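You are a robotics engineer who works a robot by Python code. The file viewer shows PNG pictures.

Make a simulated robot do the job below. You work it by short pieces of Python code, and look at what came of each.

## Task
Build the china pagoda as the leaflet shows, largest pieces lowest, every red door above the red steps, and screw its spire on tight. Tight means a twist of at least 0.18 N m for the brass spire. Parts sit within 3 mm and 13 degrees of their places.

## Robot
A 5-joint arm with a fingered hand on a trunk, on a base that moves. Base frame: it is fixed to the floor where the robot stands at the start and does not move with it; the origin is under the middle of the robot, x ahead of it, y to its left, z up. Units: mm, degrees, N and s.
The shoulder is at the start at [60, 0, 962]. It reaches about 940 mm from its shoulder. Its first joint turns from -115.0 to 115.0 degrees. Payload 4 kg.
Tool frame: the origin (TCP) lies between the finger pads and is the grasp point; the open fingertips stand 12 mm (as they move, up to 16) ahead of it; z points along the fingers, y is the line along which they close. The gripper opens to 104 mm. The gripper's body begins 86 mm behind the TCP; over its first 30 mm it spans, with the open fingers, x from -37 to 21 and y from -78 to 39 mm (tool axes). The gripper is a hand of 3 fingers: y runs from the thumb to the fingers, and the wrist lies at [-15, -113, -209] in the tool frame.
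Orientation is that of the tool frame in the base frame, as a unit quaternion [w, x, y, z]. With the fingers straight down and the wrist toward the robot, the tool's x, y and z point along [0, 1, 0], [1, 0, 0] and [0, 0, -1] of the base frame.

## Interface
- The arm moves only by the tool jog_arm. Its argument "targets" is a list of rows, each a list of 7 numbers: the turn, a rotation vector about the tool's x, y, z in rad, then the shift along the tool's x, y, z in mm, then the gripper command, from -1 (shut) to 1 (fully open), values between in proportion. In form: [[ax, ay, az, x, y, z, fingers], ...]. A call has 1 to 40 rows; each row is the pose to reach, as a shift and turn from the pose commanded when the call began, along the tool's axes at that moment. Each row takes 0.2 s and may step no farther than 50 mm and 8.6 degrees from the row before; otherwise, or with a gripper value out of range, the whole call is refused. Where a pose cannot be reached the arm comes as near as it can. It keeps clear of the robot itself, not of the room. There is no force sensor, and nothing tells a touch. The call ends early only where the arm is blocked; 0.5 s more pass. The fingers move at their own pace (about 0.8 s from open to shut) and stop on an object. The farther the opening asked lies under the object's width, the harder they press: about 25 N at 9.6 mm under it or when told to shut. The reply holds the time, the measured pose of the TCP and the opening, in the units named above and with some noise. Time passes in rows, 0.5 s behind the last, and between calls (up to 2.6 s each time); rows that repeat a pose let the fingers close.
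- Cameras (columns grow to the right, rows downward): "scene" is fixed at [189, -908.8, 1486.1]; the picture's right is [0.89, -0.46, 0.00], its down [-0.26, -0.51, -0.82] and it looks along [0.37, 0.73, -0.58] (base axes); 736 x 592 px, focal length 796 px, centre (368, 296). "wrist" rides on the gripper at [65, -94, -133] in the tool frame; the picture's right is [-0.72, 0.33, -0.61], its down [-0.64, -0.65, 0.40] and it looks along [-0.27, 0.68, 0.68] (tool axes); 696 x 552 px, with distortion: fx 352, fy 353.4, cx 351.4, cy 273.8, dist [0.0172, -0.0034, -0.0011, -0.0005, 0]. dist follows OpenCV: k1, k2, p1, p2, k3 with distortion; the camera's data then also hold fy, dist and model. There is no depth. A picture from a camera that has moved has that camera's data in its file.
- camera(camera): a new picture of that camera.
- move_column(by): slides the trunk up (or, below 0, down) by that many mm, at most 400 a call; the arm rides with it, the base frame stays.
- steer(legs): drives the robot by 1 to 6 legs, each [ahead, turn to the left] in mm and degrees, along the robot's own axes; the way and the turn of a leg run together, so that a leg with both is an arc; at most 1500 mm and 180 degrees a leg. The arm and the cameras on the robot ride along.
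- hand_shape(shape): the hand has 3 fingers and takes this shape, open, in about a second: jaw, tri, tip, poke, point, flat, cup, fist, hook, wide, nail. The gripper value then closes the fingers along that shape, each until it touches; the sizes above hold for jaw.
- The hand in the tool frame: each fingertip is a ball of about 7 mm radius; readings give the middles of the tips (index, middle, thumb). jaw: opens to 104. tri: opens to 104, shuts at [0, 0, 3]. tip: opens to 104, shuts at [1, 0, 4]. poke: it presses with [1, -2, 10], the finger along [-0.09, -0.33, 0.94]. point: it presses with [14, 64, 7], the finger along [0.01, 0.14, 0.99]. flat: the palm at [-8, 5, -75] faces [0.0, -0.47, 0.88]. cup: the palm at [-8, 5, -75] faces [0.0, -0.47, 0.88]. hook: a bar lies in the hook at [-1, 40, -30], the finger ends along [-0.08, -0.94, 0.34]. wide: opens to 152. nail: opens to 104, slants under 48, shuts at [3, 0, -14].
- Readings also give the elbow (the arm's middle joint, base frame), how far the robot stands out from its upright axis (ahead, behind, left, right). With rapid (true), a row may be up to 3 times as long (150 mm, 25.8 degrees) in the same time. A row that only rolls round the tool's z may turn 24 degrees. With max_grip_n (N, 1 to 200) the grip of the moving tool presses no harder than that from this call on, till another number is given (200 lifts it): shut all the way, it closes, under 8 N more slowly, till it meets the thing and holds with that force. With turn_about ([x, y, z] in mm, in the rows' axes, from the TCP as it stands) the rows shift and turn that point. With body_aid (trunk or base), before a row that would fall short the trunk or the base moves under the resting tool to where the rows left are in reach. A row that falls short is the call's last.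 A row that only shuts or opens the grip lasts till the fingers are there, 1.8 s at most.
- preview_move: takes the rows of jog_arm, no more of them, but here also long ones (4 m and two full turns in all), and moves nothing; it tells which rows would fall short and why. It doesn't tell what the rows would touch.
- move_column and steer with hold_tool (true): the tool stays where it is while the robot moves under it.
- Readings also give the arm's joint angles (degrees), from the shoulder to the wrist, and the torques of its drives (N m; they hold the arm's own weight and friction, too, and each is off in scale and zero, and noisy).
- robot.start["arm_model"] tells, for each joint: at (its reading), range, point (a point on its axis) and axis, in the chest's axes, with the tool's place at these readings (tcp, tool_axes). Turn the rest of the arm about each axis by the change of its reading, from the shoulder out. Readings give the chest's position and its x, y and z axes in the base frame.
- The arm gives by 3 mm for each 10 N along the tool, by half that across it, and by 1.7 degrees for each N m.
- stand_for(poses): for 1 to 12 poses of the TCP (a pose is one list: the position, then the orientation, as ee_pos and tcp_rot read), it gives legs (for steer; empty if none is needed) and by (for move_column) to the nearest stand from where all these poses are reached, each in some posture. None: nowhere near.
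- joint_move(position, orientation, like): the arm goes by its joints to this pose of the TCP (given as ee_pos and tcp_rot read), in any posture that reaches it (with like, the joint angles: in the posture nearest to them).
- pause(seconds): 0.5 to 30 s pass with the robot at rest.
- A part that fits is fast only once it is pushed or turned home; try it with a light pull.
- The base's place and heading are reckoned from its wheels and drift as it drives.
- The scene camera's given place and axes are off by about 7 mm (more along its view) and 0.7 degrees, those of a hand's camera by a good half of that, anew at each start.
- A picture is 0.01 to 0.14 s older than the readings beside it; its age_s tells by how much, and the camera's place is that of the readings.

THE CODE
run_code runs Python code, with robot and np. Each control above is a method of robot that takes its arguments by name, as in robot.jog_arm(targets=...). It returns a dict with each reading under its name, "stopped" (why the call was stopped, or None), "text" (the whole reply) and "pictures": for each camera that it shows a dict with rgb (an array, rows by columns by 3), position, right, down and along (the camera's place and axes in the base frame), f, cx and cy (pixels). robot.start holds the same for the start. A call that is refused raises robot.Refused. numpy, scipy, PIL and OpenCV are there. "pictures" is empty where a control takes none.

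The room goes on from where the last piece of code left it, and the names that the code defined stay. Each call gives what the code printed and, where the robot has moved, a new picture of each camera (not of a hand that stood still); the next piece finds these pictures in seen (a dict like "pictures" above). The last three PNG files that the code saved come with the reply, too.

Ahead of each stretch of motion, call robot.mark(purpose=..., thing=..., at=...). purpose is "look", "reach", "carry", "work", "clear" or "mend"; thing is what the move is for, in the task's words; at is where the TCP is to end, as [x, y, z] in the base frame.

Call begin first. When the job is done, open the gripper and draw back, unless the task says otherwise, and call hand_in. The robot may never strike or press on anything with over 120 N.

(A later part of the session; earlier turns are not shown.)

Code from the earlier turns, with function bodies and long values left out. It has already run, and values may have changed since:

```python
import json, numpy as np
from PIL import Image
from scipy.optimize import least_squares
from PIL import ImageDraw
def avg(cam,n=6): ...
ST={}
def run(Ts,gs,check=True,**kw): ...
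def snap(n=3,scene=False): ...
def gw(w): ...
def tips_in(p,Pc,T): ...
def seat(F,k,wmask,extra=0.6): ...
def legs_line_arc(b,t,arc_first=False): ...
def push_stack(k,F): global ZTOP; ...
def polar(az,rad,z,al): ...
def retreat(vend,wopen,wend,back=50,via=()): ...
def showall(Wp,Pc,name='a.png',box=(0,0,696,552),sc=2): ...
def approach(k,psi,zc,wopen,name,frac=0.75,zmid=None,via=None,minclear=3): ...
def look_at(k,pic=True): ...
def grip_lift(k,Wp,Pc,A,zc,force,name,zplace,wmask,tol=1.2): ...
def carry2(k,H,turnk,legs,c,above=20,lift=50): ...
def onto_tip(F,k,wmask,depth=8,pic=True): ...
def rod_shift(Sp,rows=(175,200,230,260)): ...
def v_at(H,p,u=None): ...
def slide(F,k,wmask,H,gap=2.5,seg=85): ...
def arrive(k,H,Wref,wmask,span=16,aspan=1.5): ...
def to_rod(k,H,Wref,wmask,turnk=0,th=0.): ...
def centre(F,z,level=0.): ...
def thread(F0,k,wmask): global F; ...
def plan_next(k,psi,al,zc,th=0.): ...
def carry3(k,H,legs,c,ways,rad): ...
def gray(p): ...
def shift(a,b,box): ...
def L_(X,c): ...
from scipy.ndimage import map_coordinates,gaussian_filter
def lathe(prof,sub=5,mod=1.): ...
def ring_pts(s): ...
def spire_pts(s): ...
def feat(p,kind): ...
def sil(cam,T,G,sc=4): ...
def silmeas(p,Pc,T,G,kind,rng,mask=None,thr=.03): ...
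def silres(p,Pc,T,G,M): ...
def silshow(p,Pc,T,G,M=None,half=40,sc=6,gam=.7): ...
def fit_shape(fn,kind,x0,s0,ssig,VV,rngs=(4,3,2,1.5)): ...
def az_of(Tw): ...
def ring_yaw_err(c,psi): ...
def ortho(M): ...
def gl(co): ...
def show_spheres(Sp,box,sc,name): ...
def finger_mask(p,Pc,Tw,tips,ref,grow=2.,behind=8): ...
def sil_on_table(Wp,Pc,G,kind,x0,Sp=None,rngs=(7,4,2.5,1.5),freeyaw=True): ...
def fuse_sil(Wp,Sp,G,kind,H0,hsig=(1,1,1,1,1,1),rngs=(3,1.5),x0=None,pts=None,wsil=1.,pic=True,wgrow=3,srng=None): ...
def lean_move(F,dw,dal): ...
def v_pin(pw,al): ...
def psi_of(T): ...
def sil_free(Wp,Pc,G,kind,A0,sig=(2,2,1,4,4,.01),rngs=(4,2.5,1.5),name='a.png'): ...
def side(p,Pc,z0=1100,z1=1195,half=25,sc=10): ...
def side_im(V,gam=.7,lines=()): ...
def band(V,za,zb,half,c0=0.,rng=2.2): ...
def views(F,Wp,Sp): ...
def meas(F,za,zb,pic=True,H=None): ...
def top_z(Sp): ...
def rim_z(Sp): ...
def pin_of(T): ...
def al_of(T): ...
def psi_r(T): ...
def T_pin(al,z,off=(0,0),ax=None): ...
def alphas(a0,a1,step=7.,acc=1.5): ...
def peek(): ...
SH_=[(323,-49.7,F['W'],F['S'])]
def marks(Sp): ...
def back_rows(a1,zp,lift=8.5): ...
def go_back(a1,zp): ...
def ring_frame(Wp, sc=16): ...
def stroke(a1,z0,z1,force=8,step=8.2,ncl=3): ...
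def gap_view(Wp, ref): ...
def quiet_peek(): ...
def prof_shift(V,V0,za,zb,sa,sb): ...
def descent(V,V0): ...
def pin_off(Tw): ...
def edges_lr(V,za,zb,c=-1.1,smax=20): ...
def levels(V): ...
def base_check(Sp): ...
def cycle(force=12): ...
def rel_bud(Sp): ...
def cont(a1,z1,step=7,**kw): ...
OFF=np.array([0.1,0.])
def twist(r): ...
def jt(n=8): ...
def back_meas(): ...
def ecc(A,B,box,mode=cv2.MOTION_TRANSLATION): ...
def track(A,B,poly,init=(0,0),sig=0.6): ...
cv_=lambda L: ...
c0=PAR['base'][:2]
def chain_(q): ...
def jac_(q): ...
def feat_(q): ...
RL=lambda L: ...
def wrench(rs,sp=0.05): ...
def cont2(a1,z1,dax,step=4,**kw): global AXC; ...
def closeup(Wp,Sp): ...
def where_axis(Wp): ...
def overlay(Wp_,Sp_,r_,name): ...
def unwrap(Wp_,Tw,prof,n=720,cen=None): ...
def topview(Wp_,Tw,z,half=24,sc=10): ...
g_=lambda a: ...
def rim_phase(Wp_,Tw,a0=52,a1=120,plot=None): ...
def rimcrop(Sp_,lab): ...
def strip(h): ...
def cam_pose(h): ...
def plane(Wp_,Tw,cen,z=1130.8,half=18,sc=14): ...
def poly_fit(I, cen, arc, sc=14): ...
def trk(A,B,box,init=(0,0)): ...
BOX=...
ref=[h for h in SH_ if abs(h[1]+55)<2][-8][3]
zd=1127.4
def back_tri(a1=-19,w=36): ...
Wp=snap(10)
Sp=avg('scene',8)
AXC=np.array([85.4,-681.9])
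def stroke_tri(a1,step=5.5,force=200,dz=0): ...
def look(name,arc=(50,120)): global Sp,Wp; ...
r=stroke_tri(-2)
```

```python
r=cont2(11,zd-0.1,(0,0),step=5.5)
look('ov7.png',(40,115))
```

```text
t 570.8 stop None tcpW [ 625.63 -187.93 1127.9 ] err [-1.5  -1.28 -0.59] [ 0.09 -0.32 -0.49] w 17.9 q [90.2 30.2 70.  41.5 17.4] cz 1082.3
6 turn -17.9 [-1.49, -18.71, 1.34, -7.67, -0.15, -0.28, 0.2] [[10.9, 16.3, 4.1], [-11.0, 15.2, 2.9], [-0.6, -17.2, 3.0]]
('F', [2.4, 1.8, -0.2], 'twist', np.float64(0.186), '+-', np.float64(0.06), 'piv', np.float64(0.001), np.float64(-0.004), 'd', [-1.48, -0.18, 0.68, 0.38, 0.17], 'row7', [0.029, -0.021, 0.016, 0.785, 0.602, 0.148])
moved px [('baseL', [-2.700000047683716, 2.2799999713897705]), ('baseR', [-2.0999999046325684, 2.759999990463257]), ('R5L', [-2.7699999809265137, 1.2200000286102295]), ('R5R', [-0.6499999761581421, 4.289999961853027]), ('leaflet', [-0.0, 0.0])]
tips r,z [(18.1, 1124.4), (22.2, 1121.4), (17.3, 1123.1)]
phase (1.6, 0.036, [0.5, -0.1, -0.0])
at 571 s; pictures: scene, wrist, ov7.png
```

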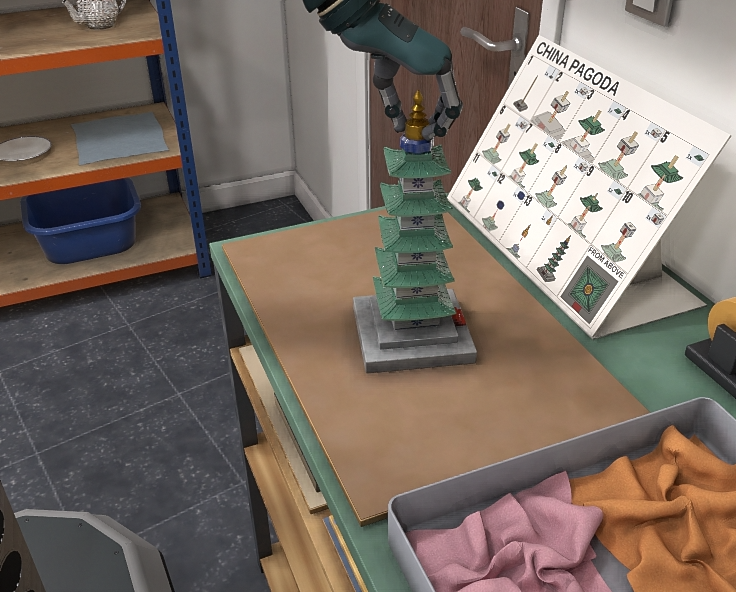

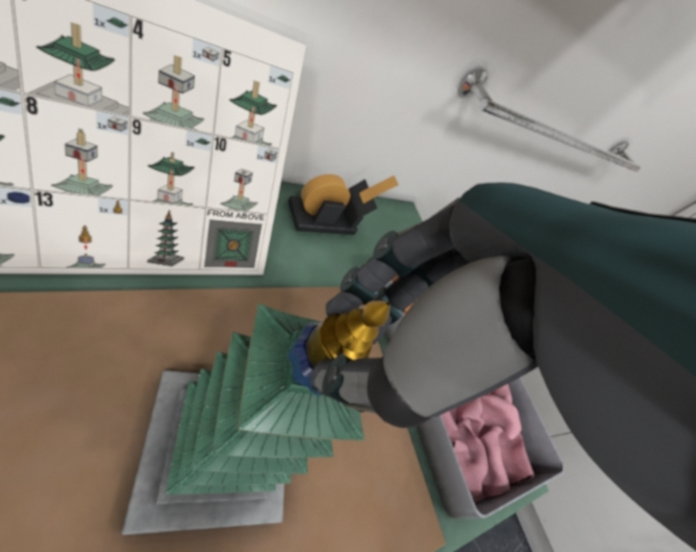

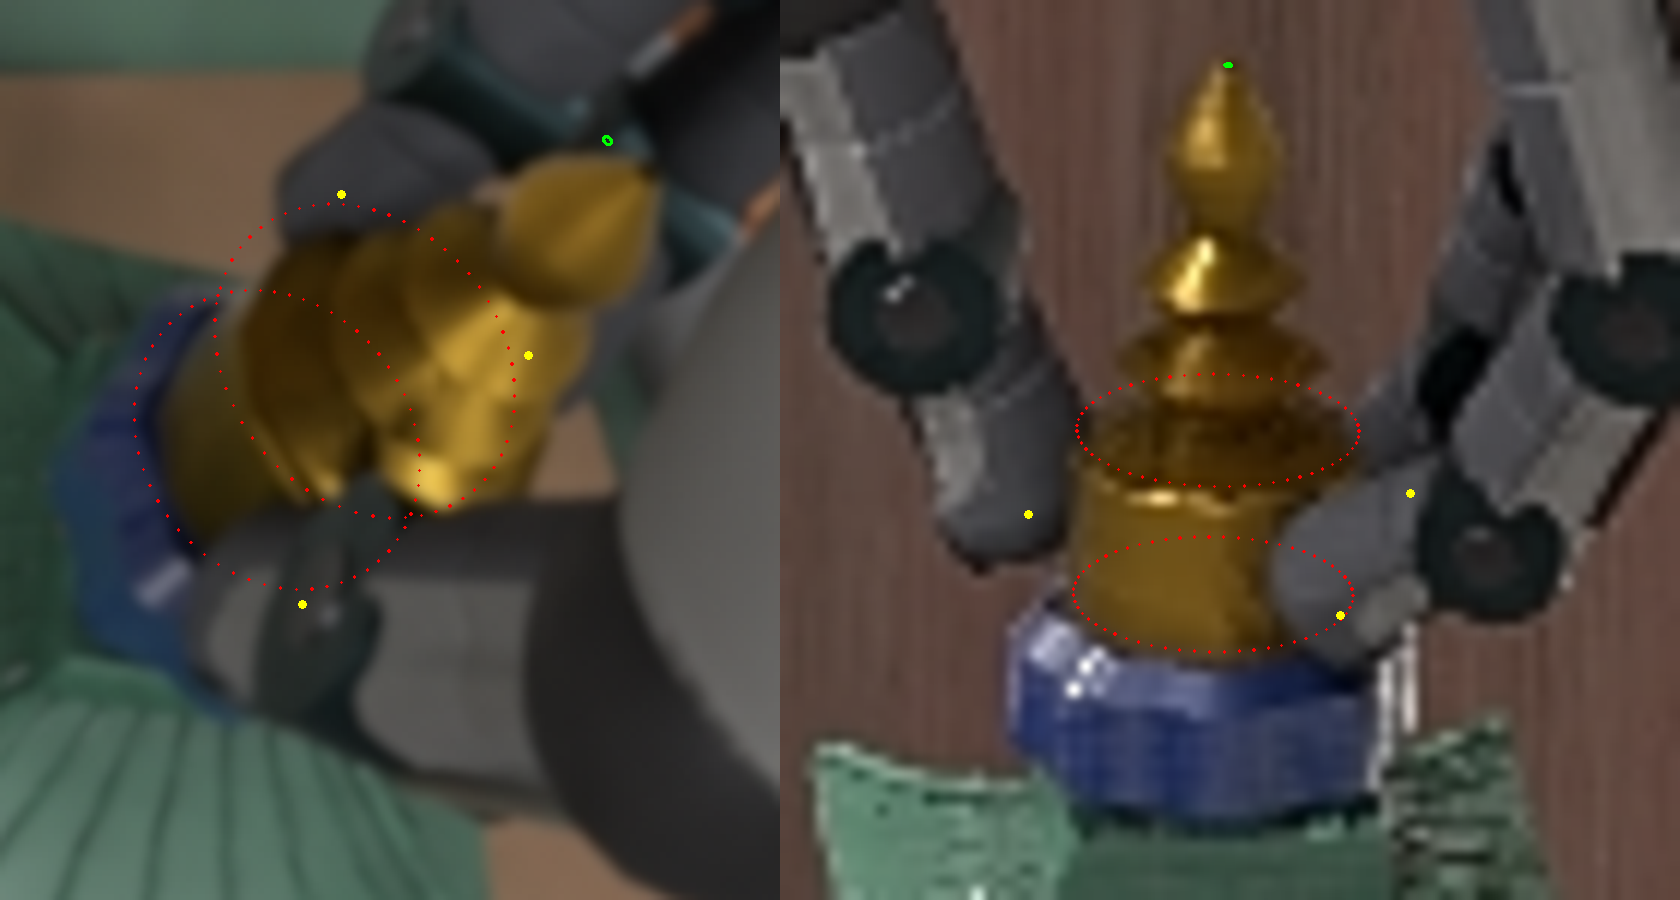

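```python
r=back_tri()
Wp=snap(10); Sp=avg('scene',8); SH_.append((ST['r']['t'],al_of(ST['cmd']),Wp,Sp)); base_check(Sp); where_axis(Wp)
print(poly_fit(plane(Wp,cam_pose(SH_[-1]),c0+[-2.7,-3.2]),np.array([252,252]),(55,185)))
def rims(hs,name):
    tiles=[]
    for h in hs:
        I=plane(h[2],cam_pose(h),c0+[-2.7,-3.2]); I=I+1.2*(I-gaussian_filter(I,(10,10,0)))
        im=Image.fromarray(g_(I*1.4)); ImageDraw.Draw(im).text((3,3),'%.1f a=%d'%(h[0],h[1]),fill='white'); tiles.append(np.array(im))
    Image.fromarray(np.hstack(tiles)).save(name)
rims(SH_[-4:],'tv3.png')
```

```text
t 573.6 stop None tcpW [ 626.6  -186.79 1129.1 ] err [-0.42 -1.11 -0.21] [-0.04 -0.22 -0.02] w 37.3 q [ 87.7  29.7  70.6  38.5 -30. ] cz 1082.2
9 [-0.31, -18.54, 1.47, -8.18, -0.13, -0.68, 0.05] [[9.1, 24.8, 4.3], [-8.8, 24.9, 4.0], [0.2, -25.9, 3.0]]
('F', [0.4, -0.2, -0.2], 'twist', np.float64(-0.016), '+-', np.float64(0.063), 'piv', np.float64(-0.002), np.float64(-0.004), 'd', [-0.3, -0.15, 0.21, -0.06, 0.0], 'row7', [0.039, 0.004, -0.002, 0.752, 0.604, -0.263])
moved px [('baseL', [-2.7200000286102295, 2.2699999809265137]), ('baseR', [-2.2100000381469727, 2.630000114440918]), ('R5L', [-2.7300000190734863, 1.440000057220459]), ('R5R', [-3.3499999046325684, 3.369999885559082]), ('leaflet', [-0.009999999776482582, 0.0])]
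axis in tool [2.5 0.8 1.1] z 1127.1 cmd frame [  86.4 -681.4 1127.4] AXC [  85.4 -681.9]
(0.7, 0.041, [-0.9, -0.0, 0.0])
at 574 s; pictures: scene, wrist
```

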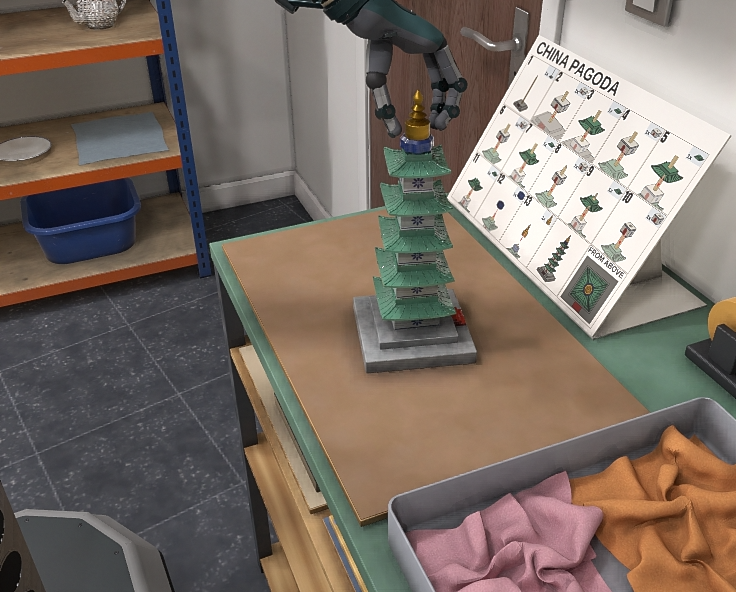

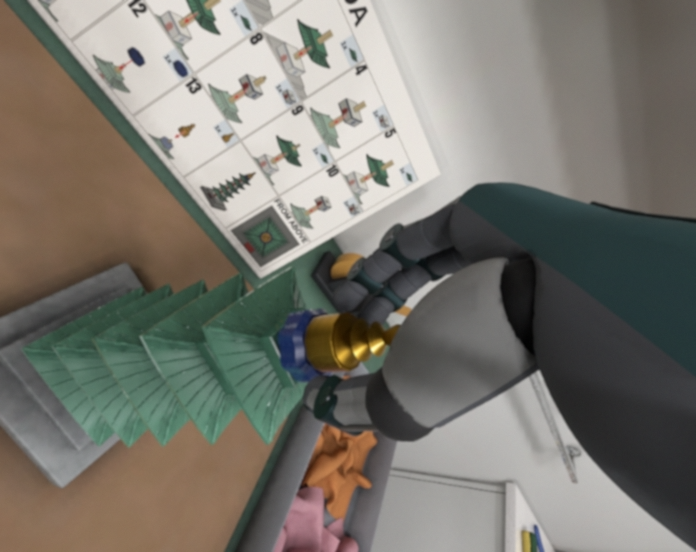

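View /workdir/runs/start0/tv3.png

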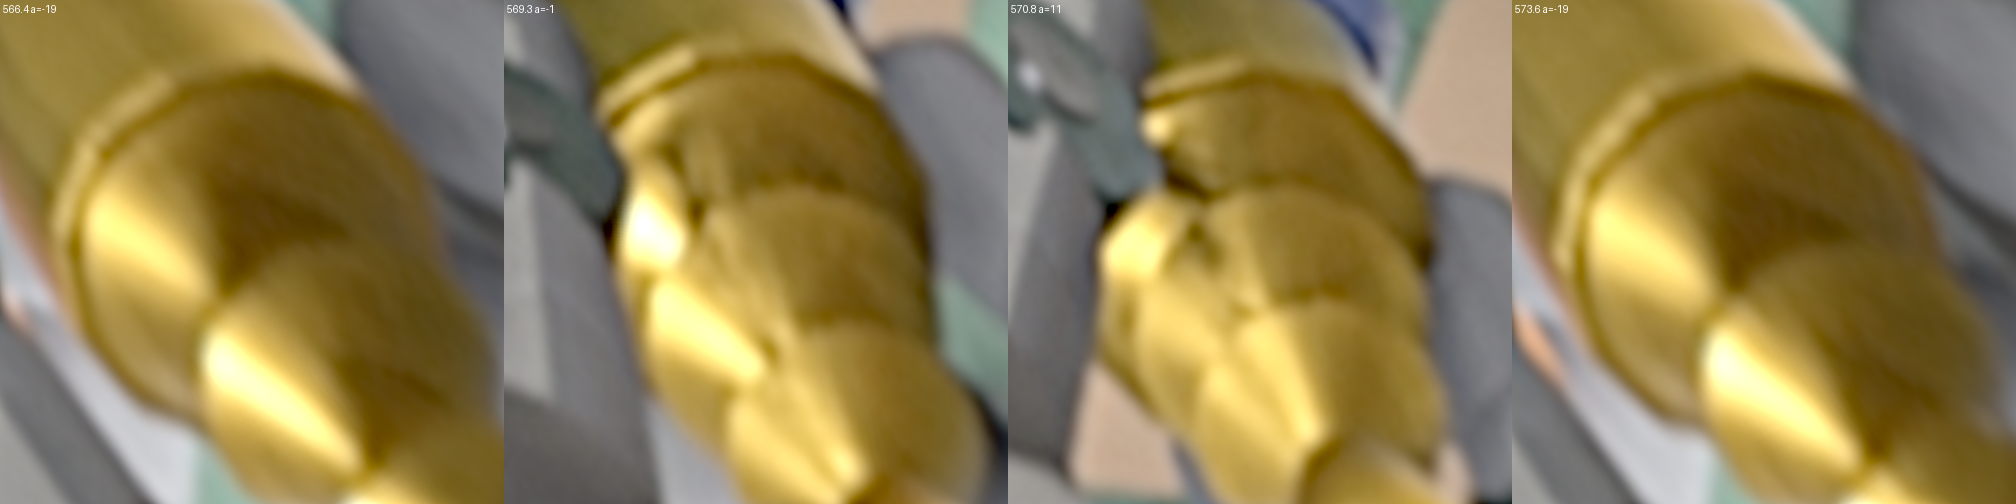

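```python
AXC=np.array([85.8,-681.8]); zd=1127.9
PH=[23.6,0.7]
def tri_cycle(a1=15,a0=-24,stop=0.3):
    global Wp,Sp
    r=stroke_tri(a1,step=6.5); w=wrench([r])
    Wp=snap(6); Sp=avg('scene',6); SH_.append((ST['r']['t'],al_of(ST['cmd']),Wp,Sp)); base_check(Sp)
    if w[3]>stop or np.hypot(*w[1][:2])>7: return r
    back_tri(a0)
    Wp=snap(8); Sp=avg('scene',6); SH_.append((ST['r']['t'],al_of(ST['cmd']),Wp,Sp)); base_check(Sp); where_axis(Wp)
    p=poly_fit(plane(Wp,cam_pose(SH_[-1]),c0+[-2.7,-3.2]),np.array([252,252]),(60,190)); PH.append(p[0]); print('phase',p,'steps',[round((PH[i]-PH[i+1])%30,1) for i in range(len(PH)-1)])
    rims(SH_[-3:],'tv%d.png'%len(SH_)); return r
r=tri_cycle()
```

```text
t 577.7 stop None tcpW [ 626.83 -186.4  1128.6 ] err [ 0.23 -2.01 -0.36] [-0.24 -0.06 -0.45] w 17.6 q [90.3 28.8 72.8 38.6 23.6] cz 1082.2
14 turn -45.1 [-0.75, -15.66, 1.38, -6.51, -0.14, 0.3, 0.18] [[8.9, 15.0, 3.7], [-9.2, 15.8, 3.6], [-2.5, -16.6, 2.2]]
('F', [1.4, 2.6, -3.2], 'twist', np.float64(0.308), '+-', np.float64(0.063), 'piv', np.float64(-0.002), np.float64(0.009), 'd', [-0.74, 2.52, 1.85, 0.98, 0.16], 'row7', [0.026, -0.023, 0.019, 0.768, 0.607, 0.205])
moved px [('baseL', [-2.8299999237060547, 2.2899999618530273]), ('baseR', [-2.25, 2.809999942779541]), ('R5L', [-2.799999952316284, 1.2699999809265137]), ('R5R', [-0.7099999785423279, 4.400000095367432]), ('leaflet', [0.0, 0.0])]
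at 578 s; pictures: scene, wrist
```

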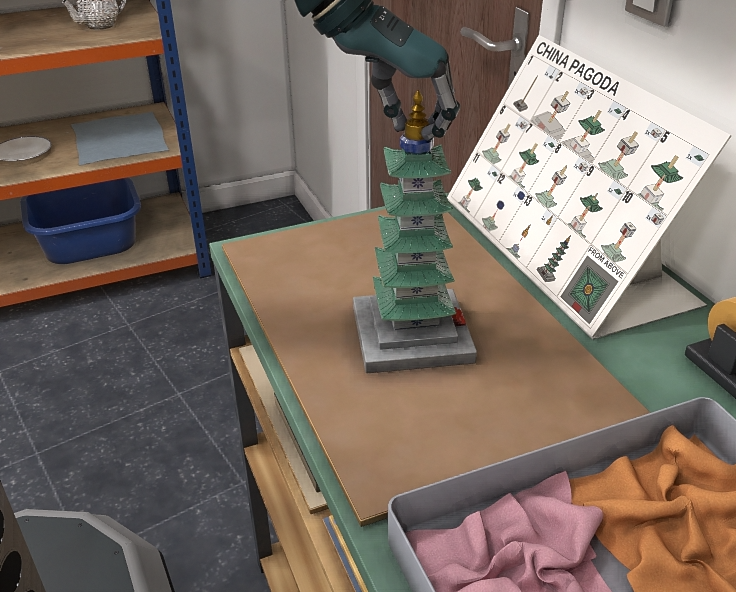

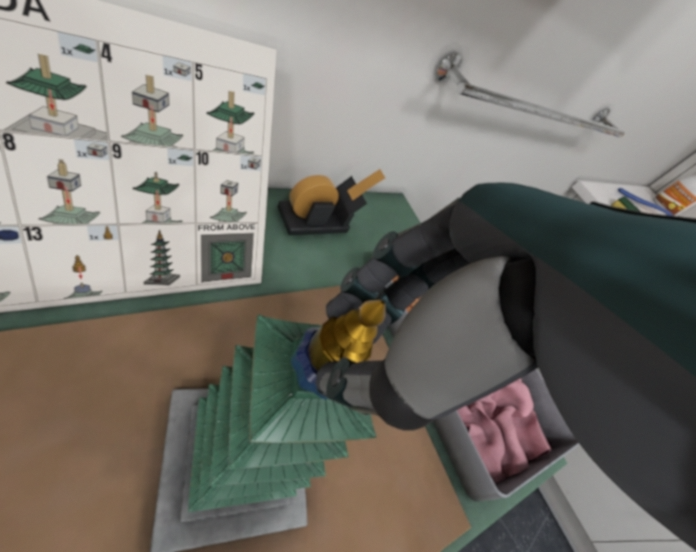

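```python
overlay(Wp,Sp,ST['r'],'ov8.png')
def back_look(a0=-24):
    global Wp,Sp
    back_tri(a0)
    Wp=snap(8); Sp=avg('scene',6); SH_.append((ST['r']['t'],al_of(ST['cmd']),Wp,Sp)); base_check(Sp); where_axis(Wp)
    p=poly_fit(plane(Wp,cam_pose(SH_[-1]),c0+[-2.7,-3.2]),np.array([252,252]),(60,190)); PH.append(p[0]); print('phase',p,'steps',[round((PH[i]-PH[i+1])%30,1) for i in range(len(PH)-1)])
    rims(SH_[-3:],'tv%d.png'%len(SH_))
back_look(-22)
```

```text
tips r,z [(16.5, 1127.1), (18.3, 1122.4), (17.4, 1125.1)]
t 580.6 stop None tcpW [ 627.55 -186.14 1130.8 ] err [ 0.09 -1.67  0.95] [0.16 0.24 0.07] w 37.3 q [ 87.4  29.2  71.5  37.2 -33.8] cz 1082.2
10 [-0.2, -18.43, 1.21, -8.29, -0.14, -0.73, 0.09] [[7.9, 24.8, 3.7], [-8.7, 25.1, 4.0], [-0.7, -25.6, 2.7]]
('F', [0.4, -0.4, -0.1], 'twist', np.float64(0.042), '+-', np.float64(0.064), 'piv', np.float64(-0.002), np.float64(-0.004), 'd', [-0.19, -0.17, 0.11, -0.1, 0.04], 'row7', [0.038, 0.006, -0.004, 0.742, 0.601, -0.298])
moved px [('baseL', [-2.809999942779541, 2.2200000286102295]), ('baseR', [-2.299999952316284, 2.619999885559082]), ('R5L', [-2.759999990463257, 1.3700000047683716]), ('R5R', [-4.070000171661377, 3.25]), ('leaflet', [-0.019999999552965164, 0.0])]
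axis in tool [ 2.3 -0.8  1.2] z 1128.3 cmd frame [  85.8 -680.  1127.9] AXC [  85.8 -681.8]
phase (0.7, 0.033, [0.4, 0.3, 0.0]) steps [22.9, 0.0]
at 581 s; pictures: scene, wrist, ov8.png, tv64.png
```

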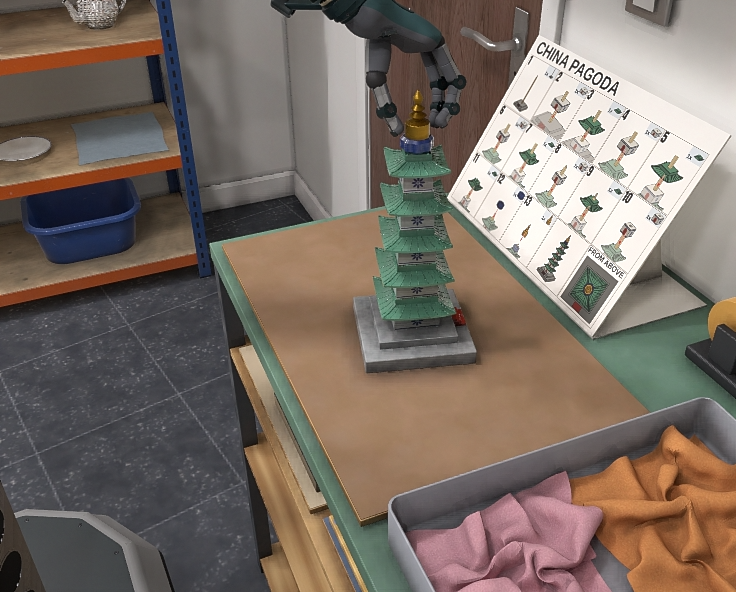

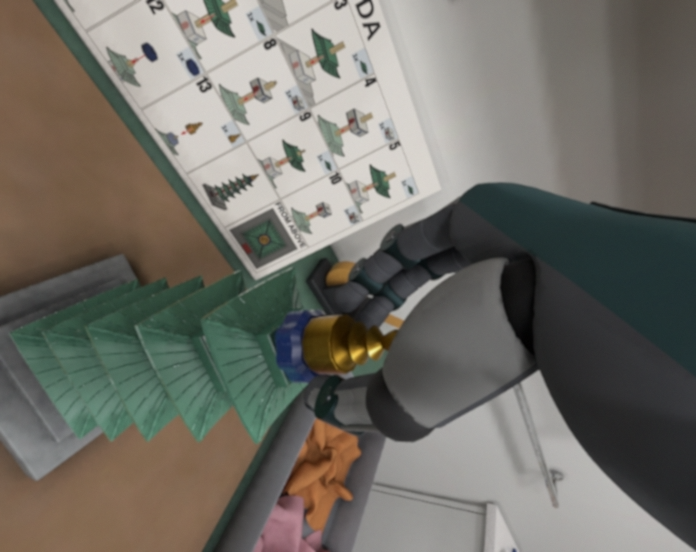

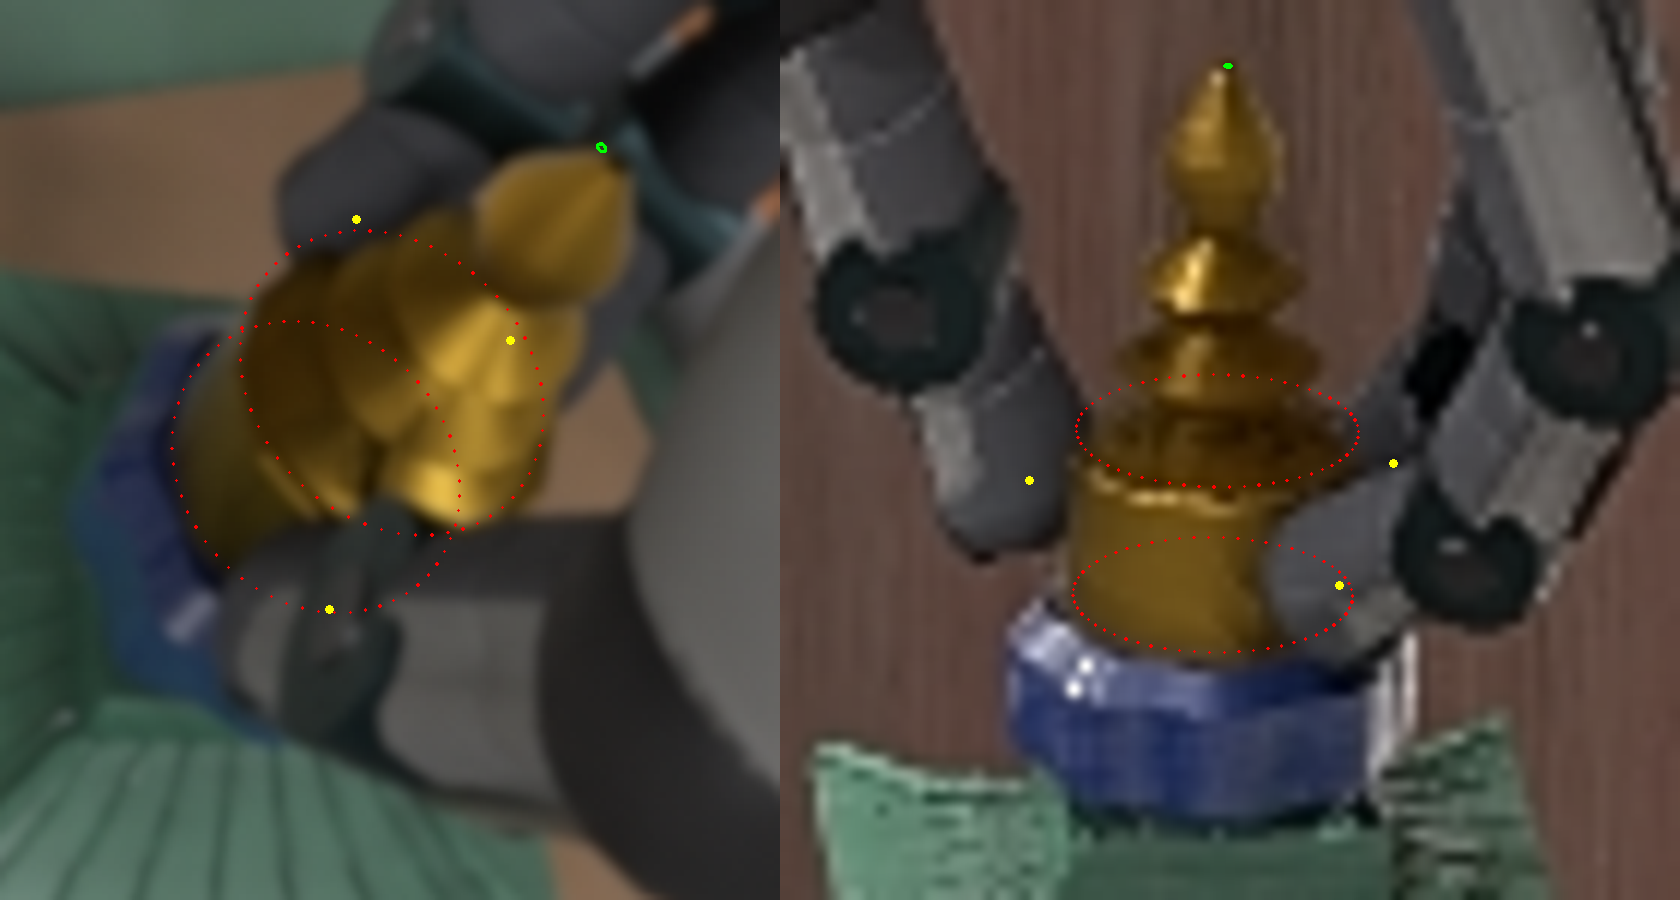

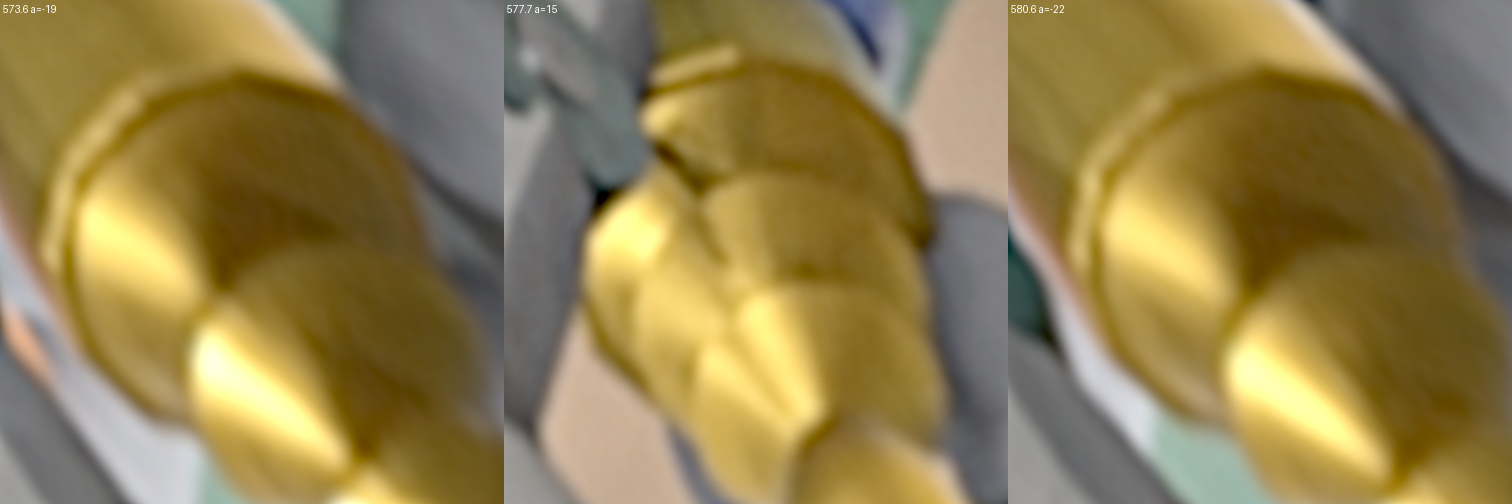

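```python
r=stroke_tri(0,step=6)
look('ov9.png')
rims(SH_[-2:],'tv%d.png'%len(SH_))
```

```text
t 583.6 stop None tcpW [ 627.56 -185.94 1129.  ] err [ 0.8  -1.91 -0.4 ] [ 0.08 -0.35 -0.25] w 16.4 q [89.2 32.4 65.3 45.4 -0.3] cz 1082.2
11 turn -28.3 [-0.07, -17.98, 1.28, -7.76, -0.15, -0.37, 0.2] [[9.9, 14.7, 4.0], [-9.3, 15.9, 2.8], [-5.1, -17.7, 1.3]]
('F', [0.4, 0.4, -1.3], 'twist', np.float64(0.21), '+-', np.float64(0.058), 'piv', np.float64(0.0), np.float64(0.003), 'd', [-0.06, 1.06, 0.58, 0.25, 0.16], 'row7', [0.036, -0.013, 0.01, 0.8, 0.601, -0.002])
moved px [('baseL', [-2.940000057220459, 2.200000047683716]), ('baseR', [-2.440000057220459, 2.700000047683716]), ('R5L', [-2.940000057220459, 1.2799999713897705]), ('R5R', [-0.6200000047683716, 4.449999809265137]), ('leaflet', [-0.0, 0.0])]
tips r,z [(17.6, 1124.6), (19.0, 1125.7), (18.4, 1127.1)]
phase (25.6, 0.045, [0.0, 0.9, 0.0])
at 584 s; pictures: scene, wrist, ov9.png, tv65.png
```

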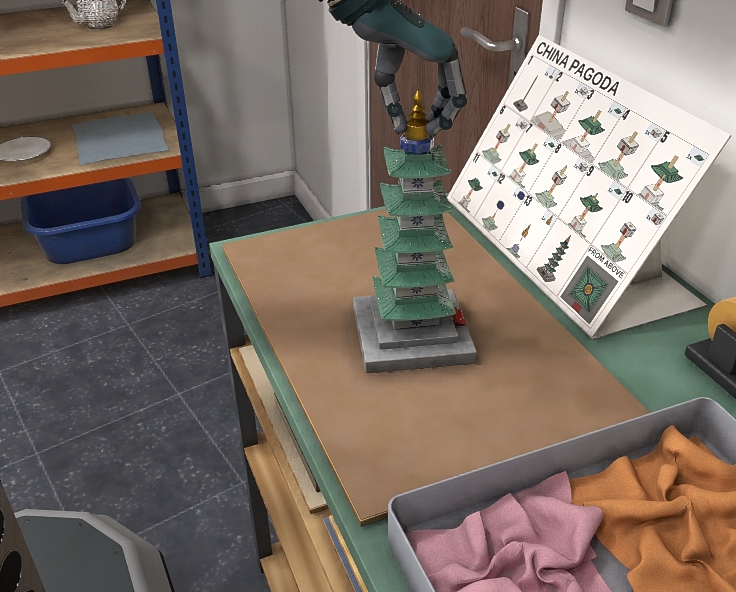

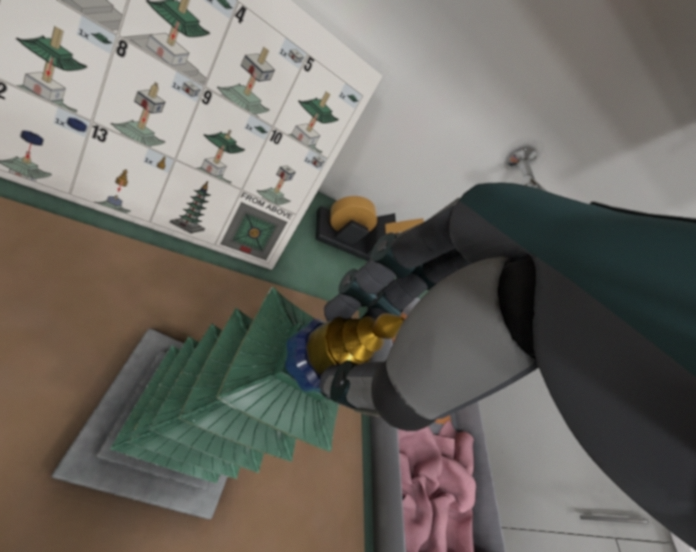

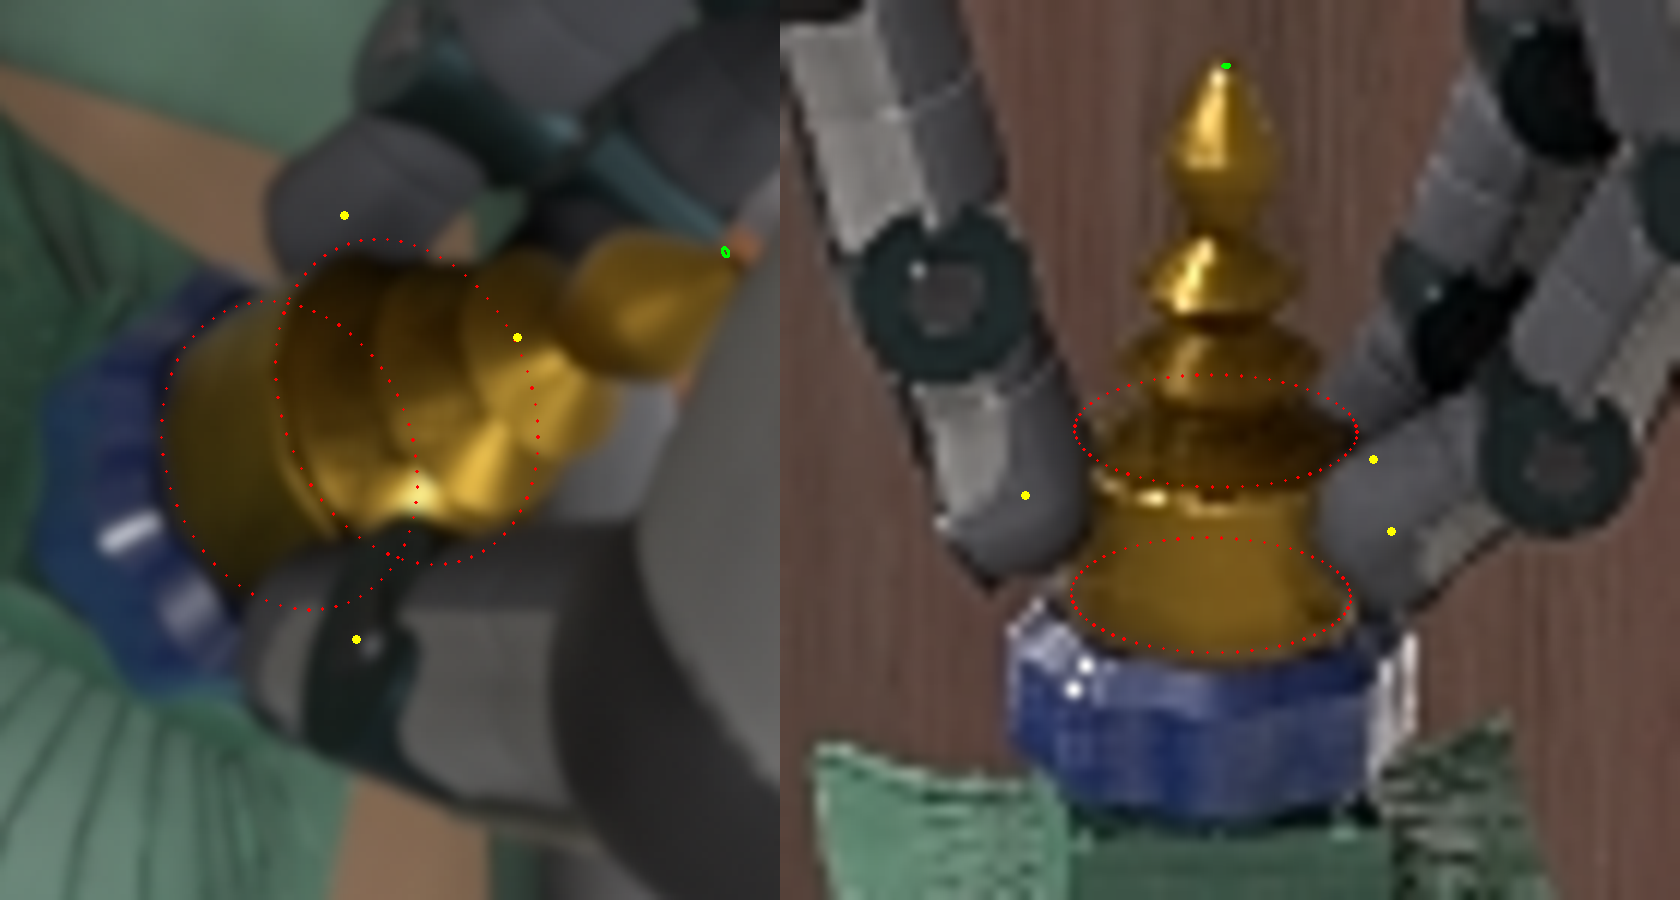

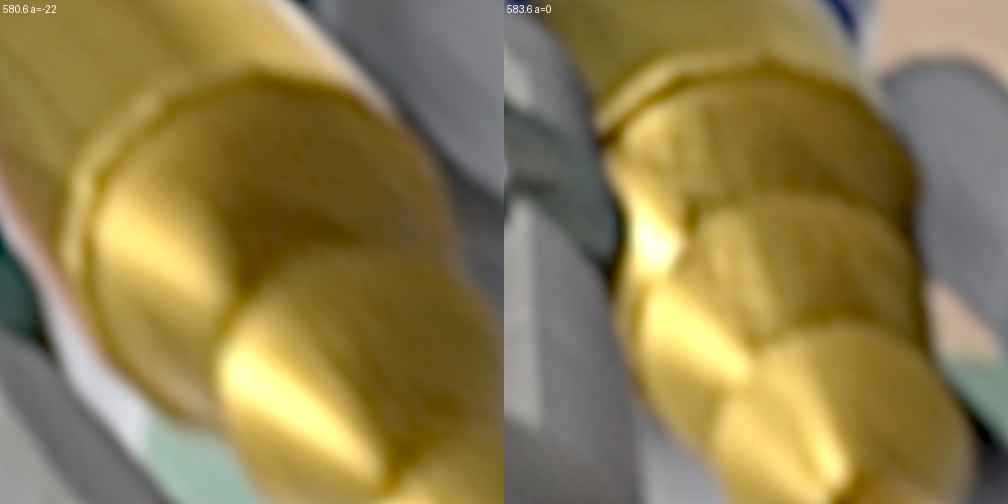

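```python
r=cont2(5,zd+0.3,(1.0,0),step=3.5)
look('ov10.png',(45,125))
rims(SH_[-3:],'tv%d.png'%len(SH_))
```

```text
t 584.8 stop None tcpW [ 626.43 -186.27 1128.6 ] err [-0.31  0.18 -0.96] [ 0.05 -0.18 -0.2 ] w 17.6 q [89.6 31.5 67.  44.2  8. ] cz 1081.7
4 turn -6.9 [-1.72, -19.19, 1.37, -7.61, -0.11, -0.19, 0.31] [[10.1, 15.7, 4.3], [-9.3, 15.6, 2.1], [-0.6, -17.0, 2.2]]
('F', [2.8, 2.2, -0.1], 'twist', np.float64(0.28), '+-', np.float64(0.058), 'piv', np.float64(0.001), np.float64(-0.004), 'd', [-1.71, -0.36, 0.73, 0.44, 0.28], 'row7', [0.033, -0.017, 0.013, 0.795, 0.602, 0.067])
moved px [('baseL', [-3.140000104904175, 2.180000066757202]), ('baseR', [-2.509999990463257, 2.7200000286102295]), ('R5L', [-3.0799999237060547, 1.2699999809265137]), ('R5R', [-0.7300000190734863, 4.539999961853027]), ('leaflet', [-0.0, 0.0])]
tips r,z [(15.3, 1125.7), (16.7, 1126.2), (20.2, 1127.0)]
phase (7.4, 0.043, [-0.2, 0.8, -0.0])
at 585 s; pictures: scene, wrist, ov10.png, tv66.png
```

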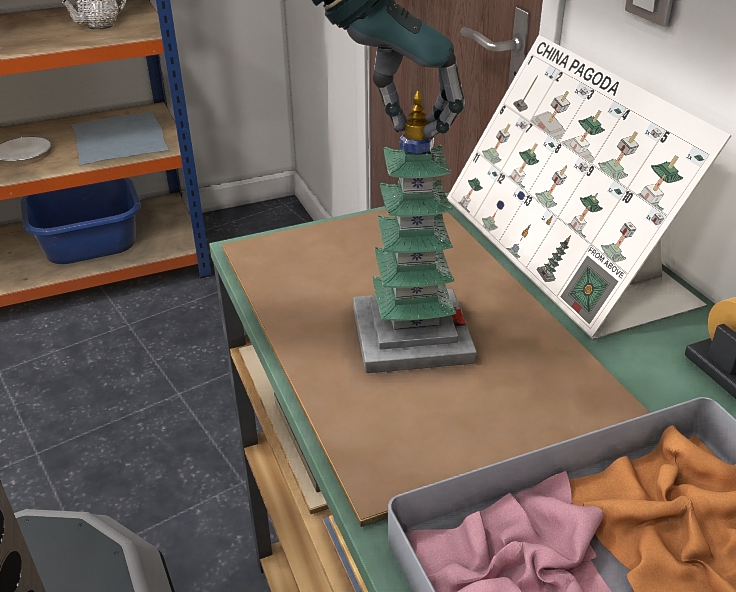

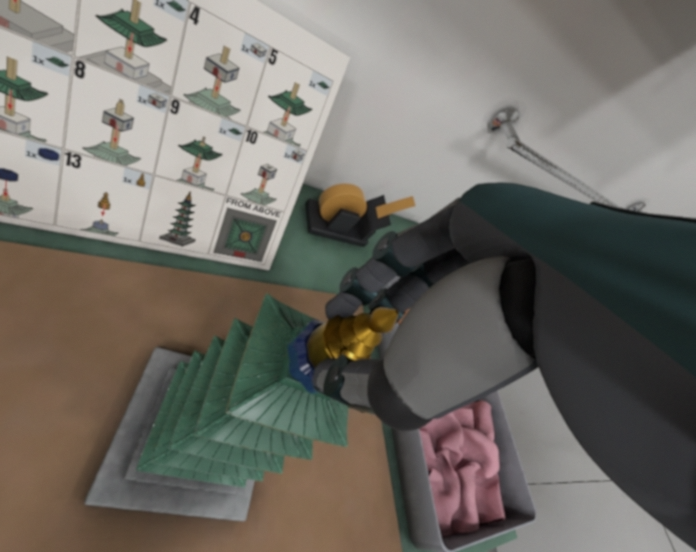

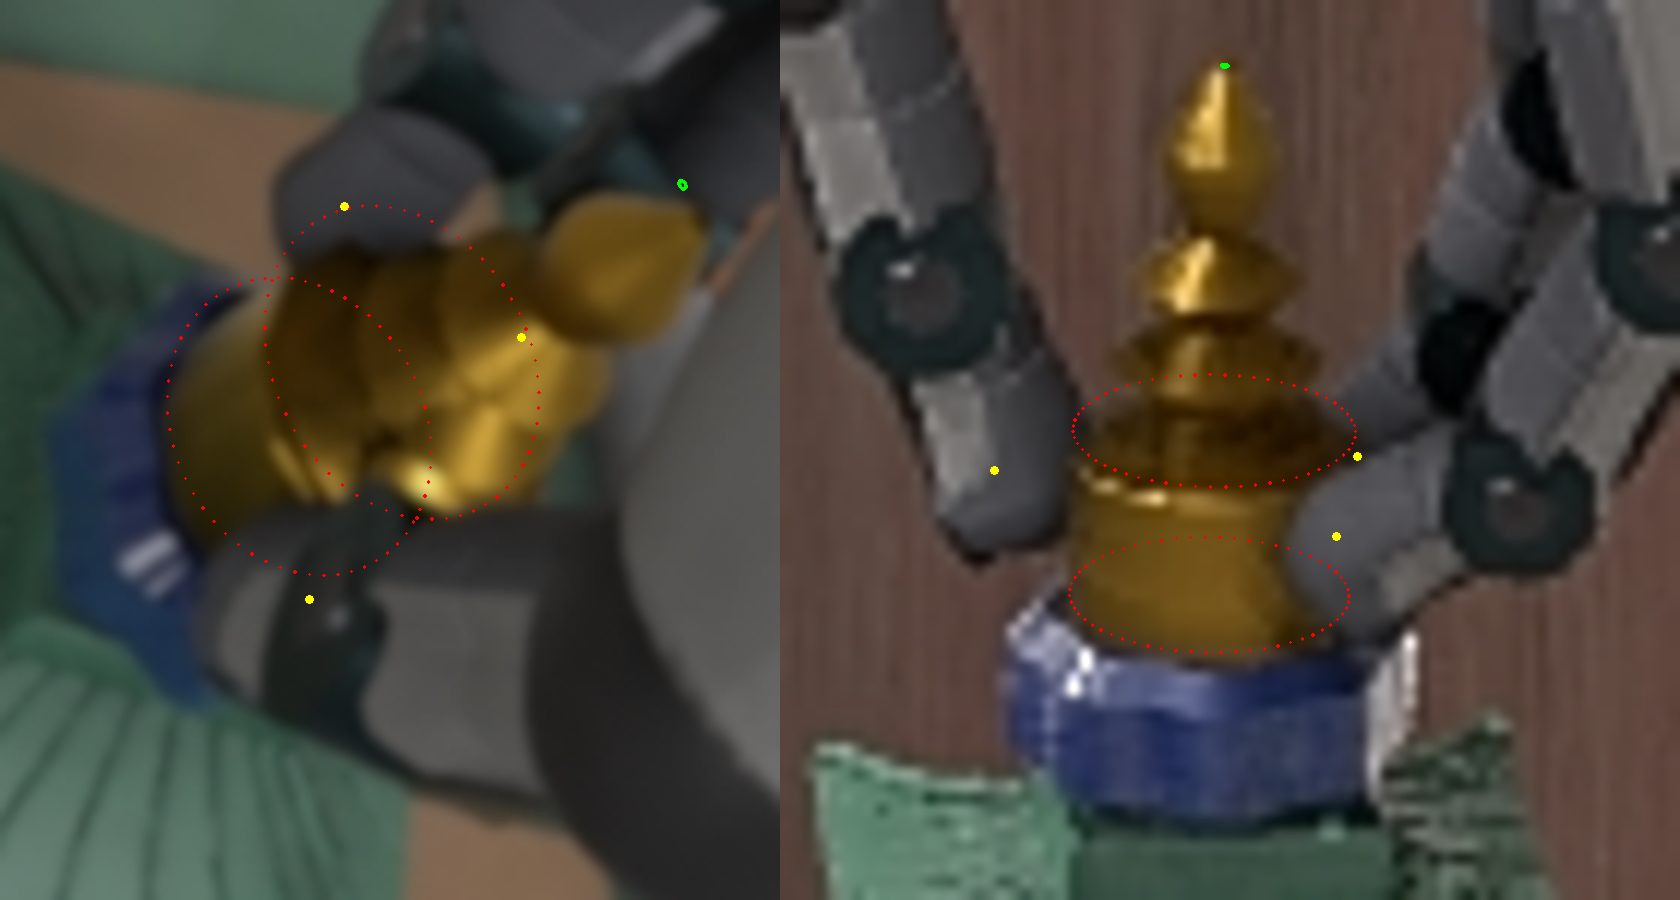

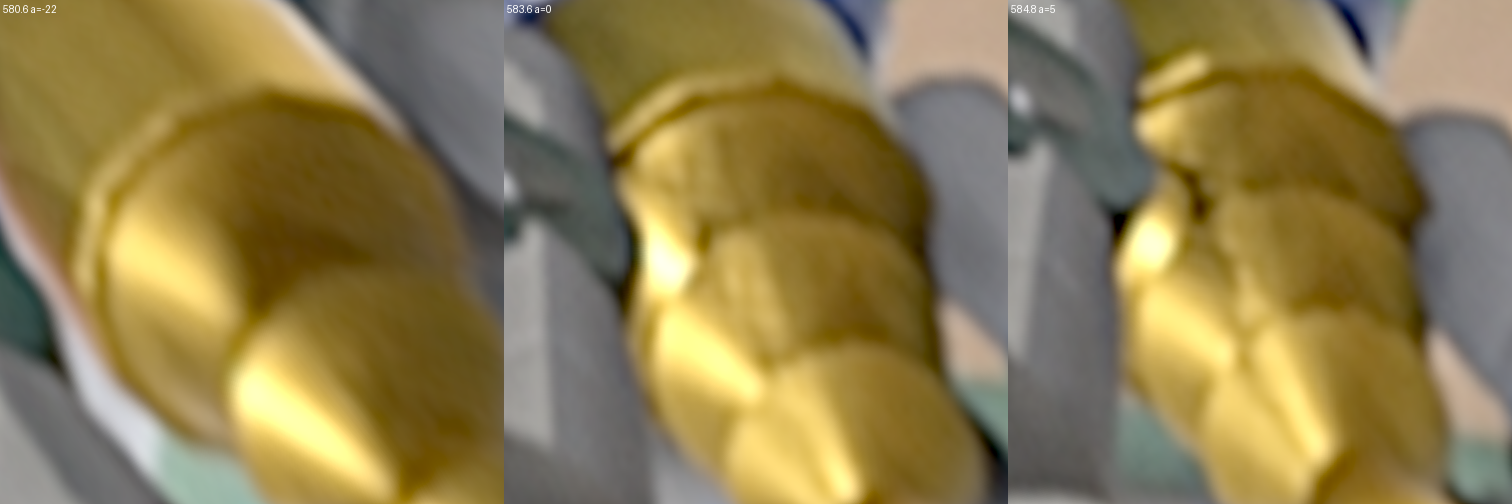

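```python
r=cont2(12,zd+0.6,(0,-0.3),step=3.5)
look('ov11.png',(40,120))
rims(SH_[-3:],'tv%d.png'%len(SH_))
```

```text
t 586.0 stop None tcpW [ 626.32 -186.57 1128.7 ] err [-0.78 -0.21 -0.96] [ 0.03 -0.12 -0.2 ] w 17.5 q [90.1 29.9 70.5 40.9 19. ] cz 1081.7
5 turn -9.3 [-1.76, -18.46, 1.27, -8.52, -0.14, -0.78, 0.39] [[10.0, 14.7, 3.6], [-10.9, 15.6, 3.5], [-0.6, -17.0, 2.2]]
('F', [3.1, -0.5, 0.1], 'twist', np.float64(0.338), '+-', np.float64(0.061), 'piv', np.float64(0.001), np.float64(0.001), 'd', [-1.75, -0.01, -0.17, -0.11, 0.36], 'row7', [0.028, -0.021, 0.017, 0.78, 0.604, 0.163])
moved px [('baseL', [-3.1600000858306885, 2.0799999237060547]), ('baseR', [-2.509999990463257, 2.7300000190734863]), ('R5L', [-2.9700000286102295, 0.9700000286102295]), ('R5R', [0.05000000074505806, 1.2999999523162842]), ('leaflet', [-0.0, 0.0])]
tips r,z [(15.0, 1128.6), (18.5, 1124.4), (19.2, 1127.9)]
phase (3.9, 0.039, [0.1, 0.9, -0.0])
at 586 s; pictures: scene, wrist, ov11.png, tv67.png
```

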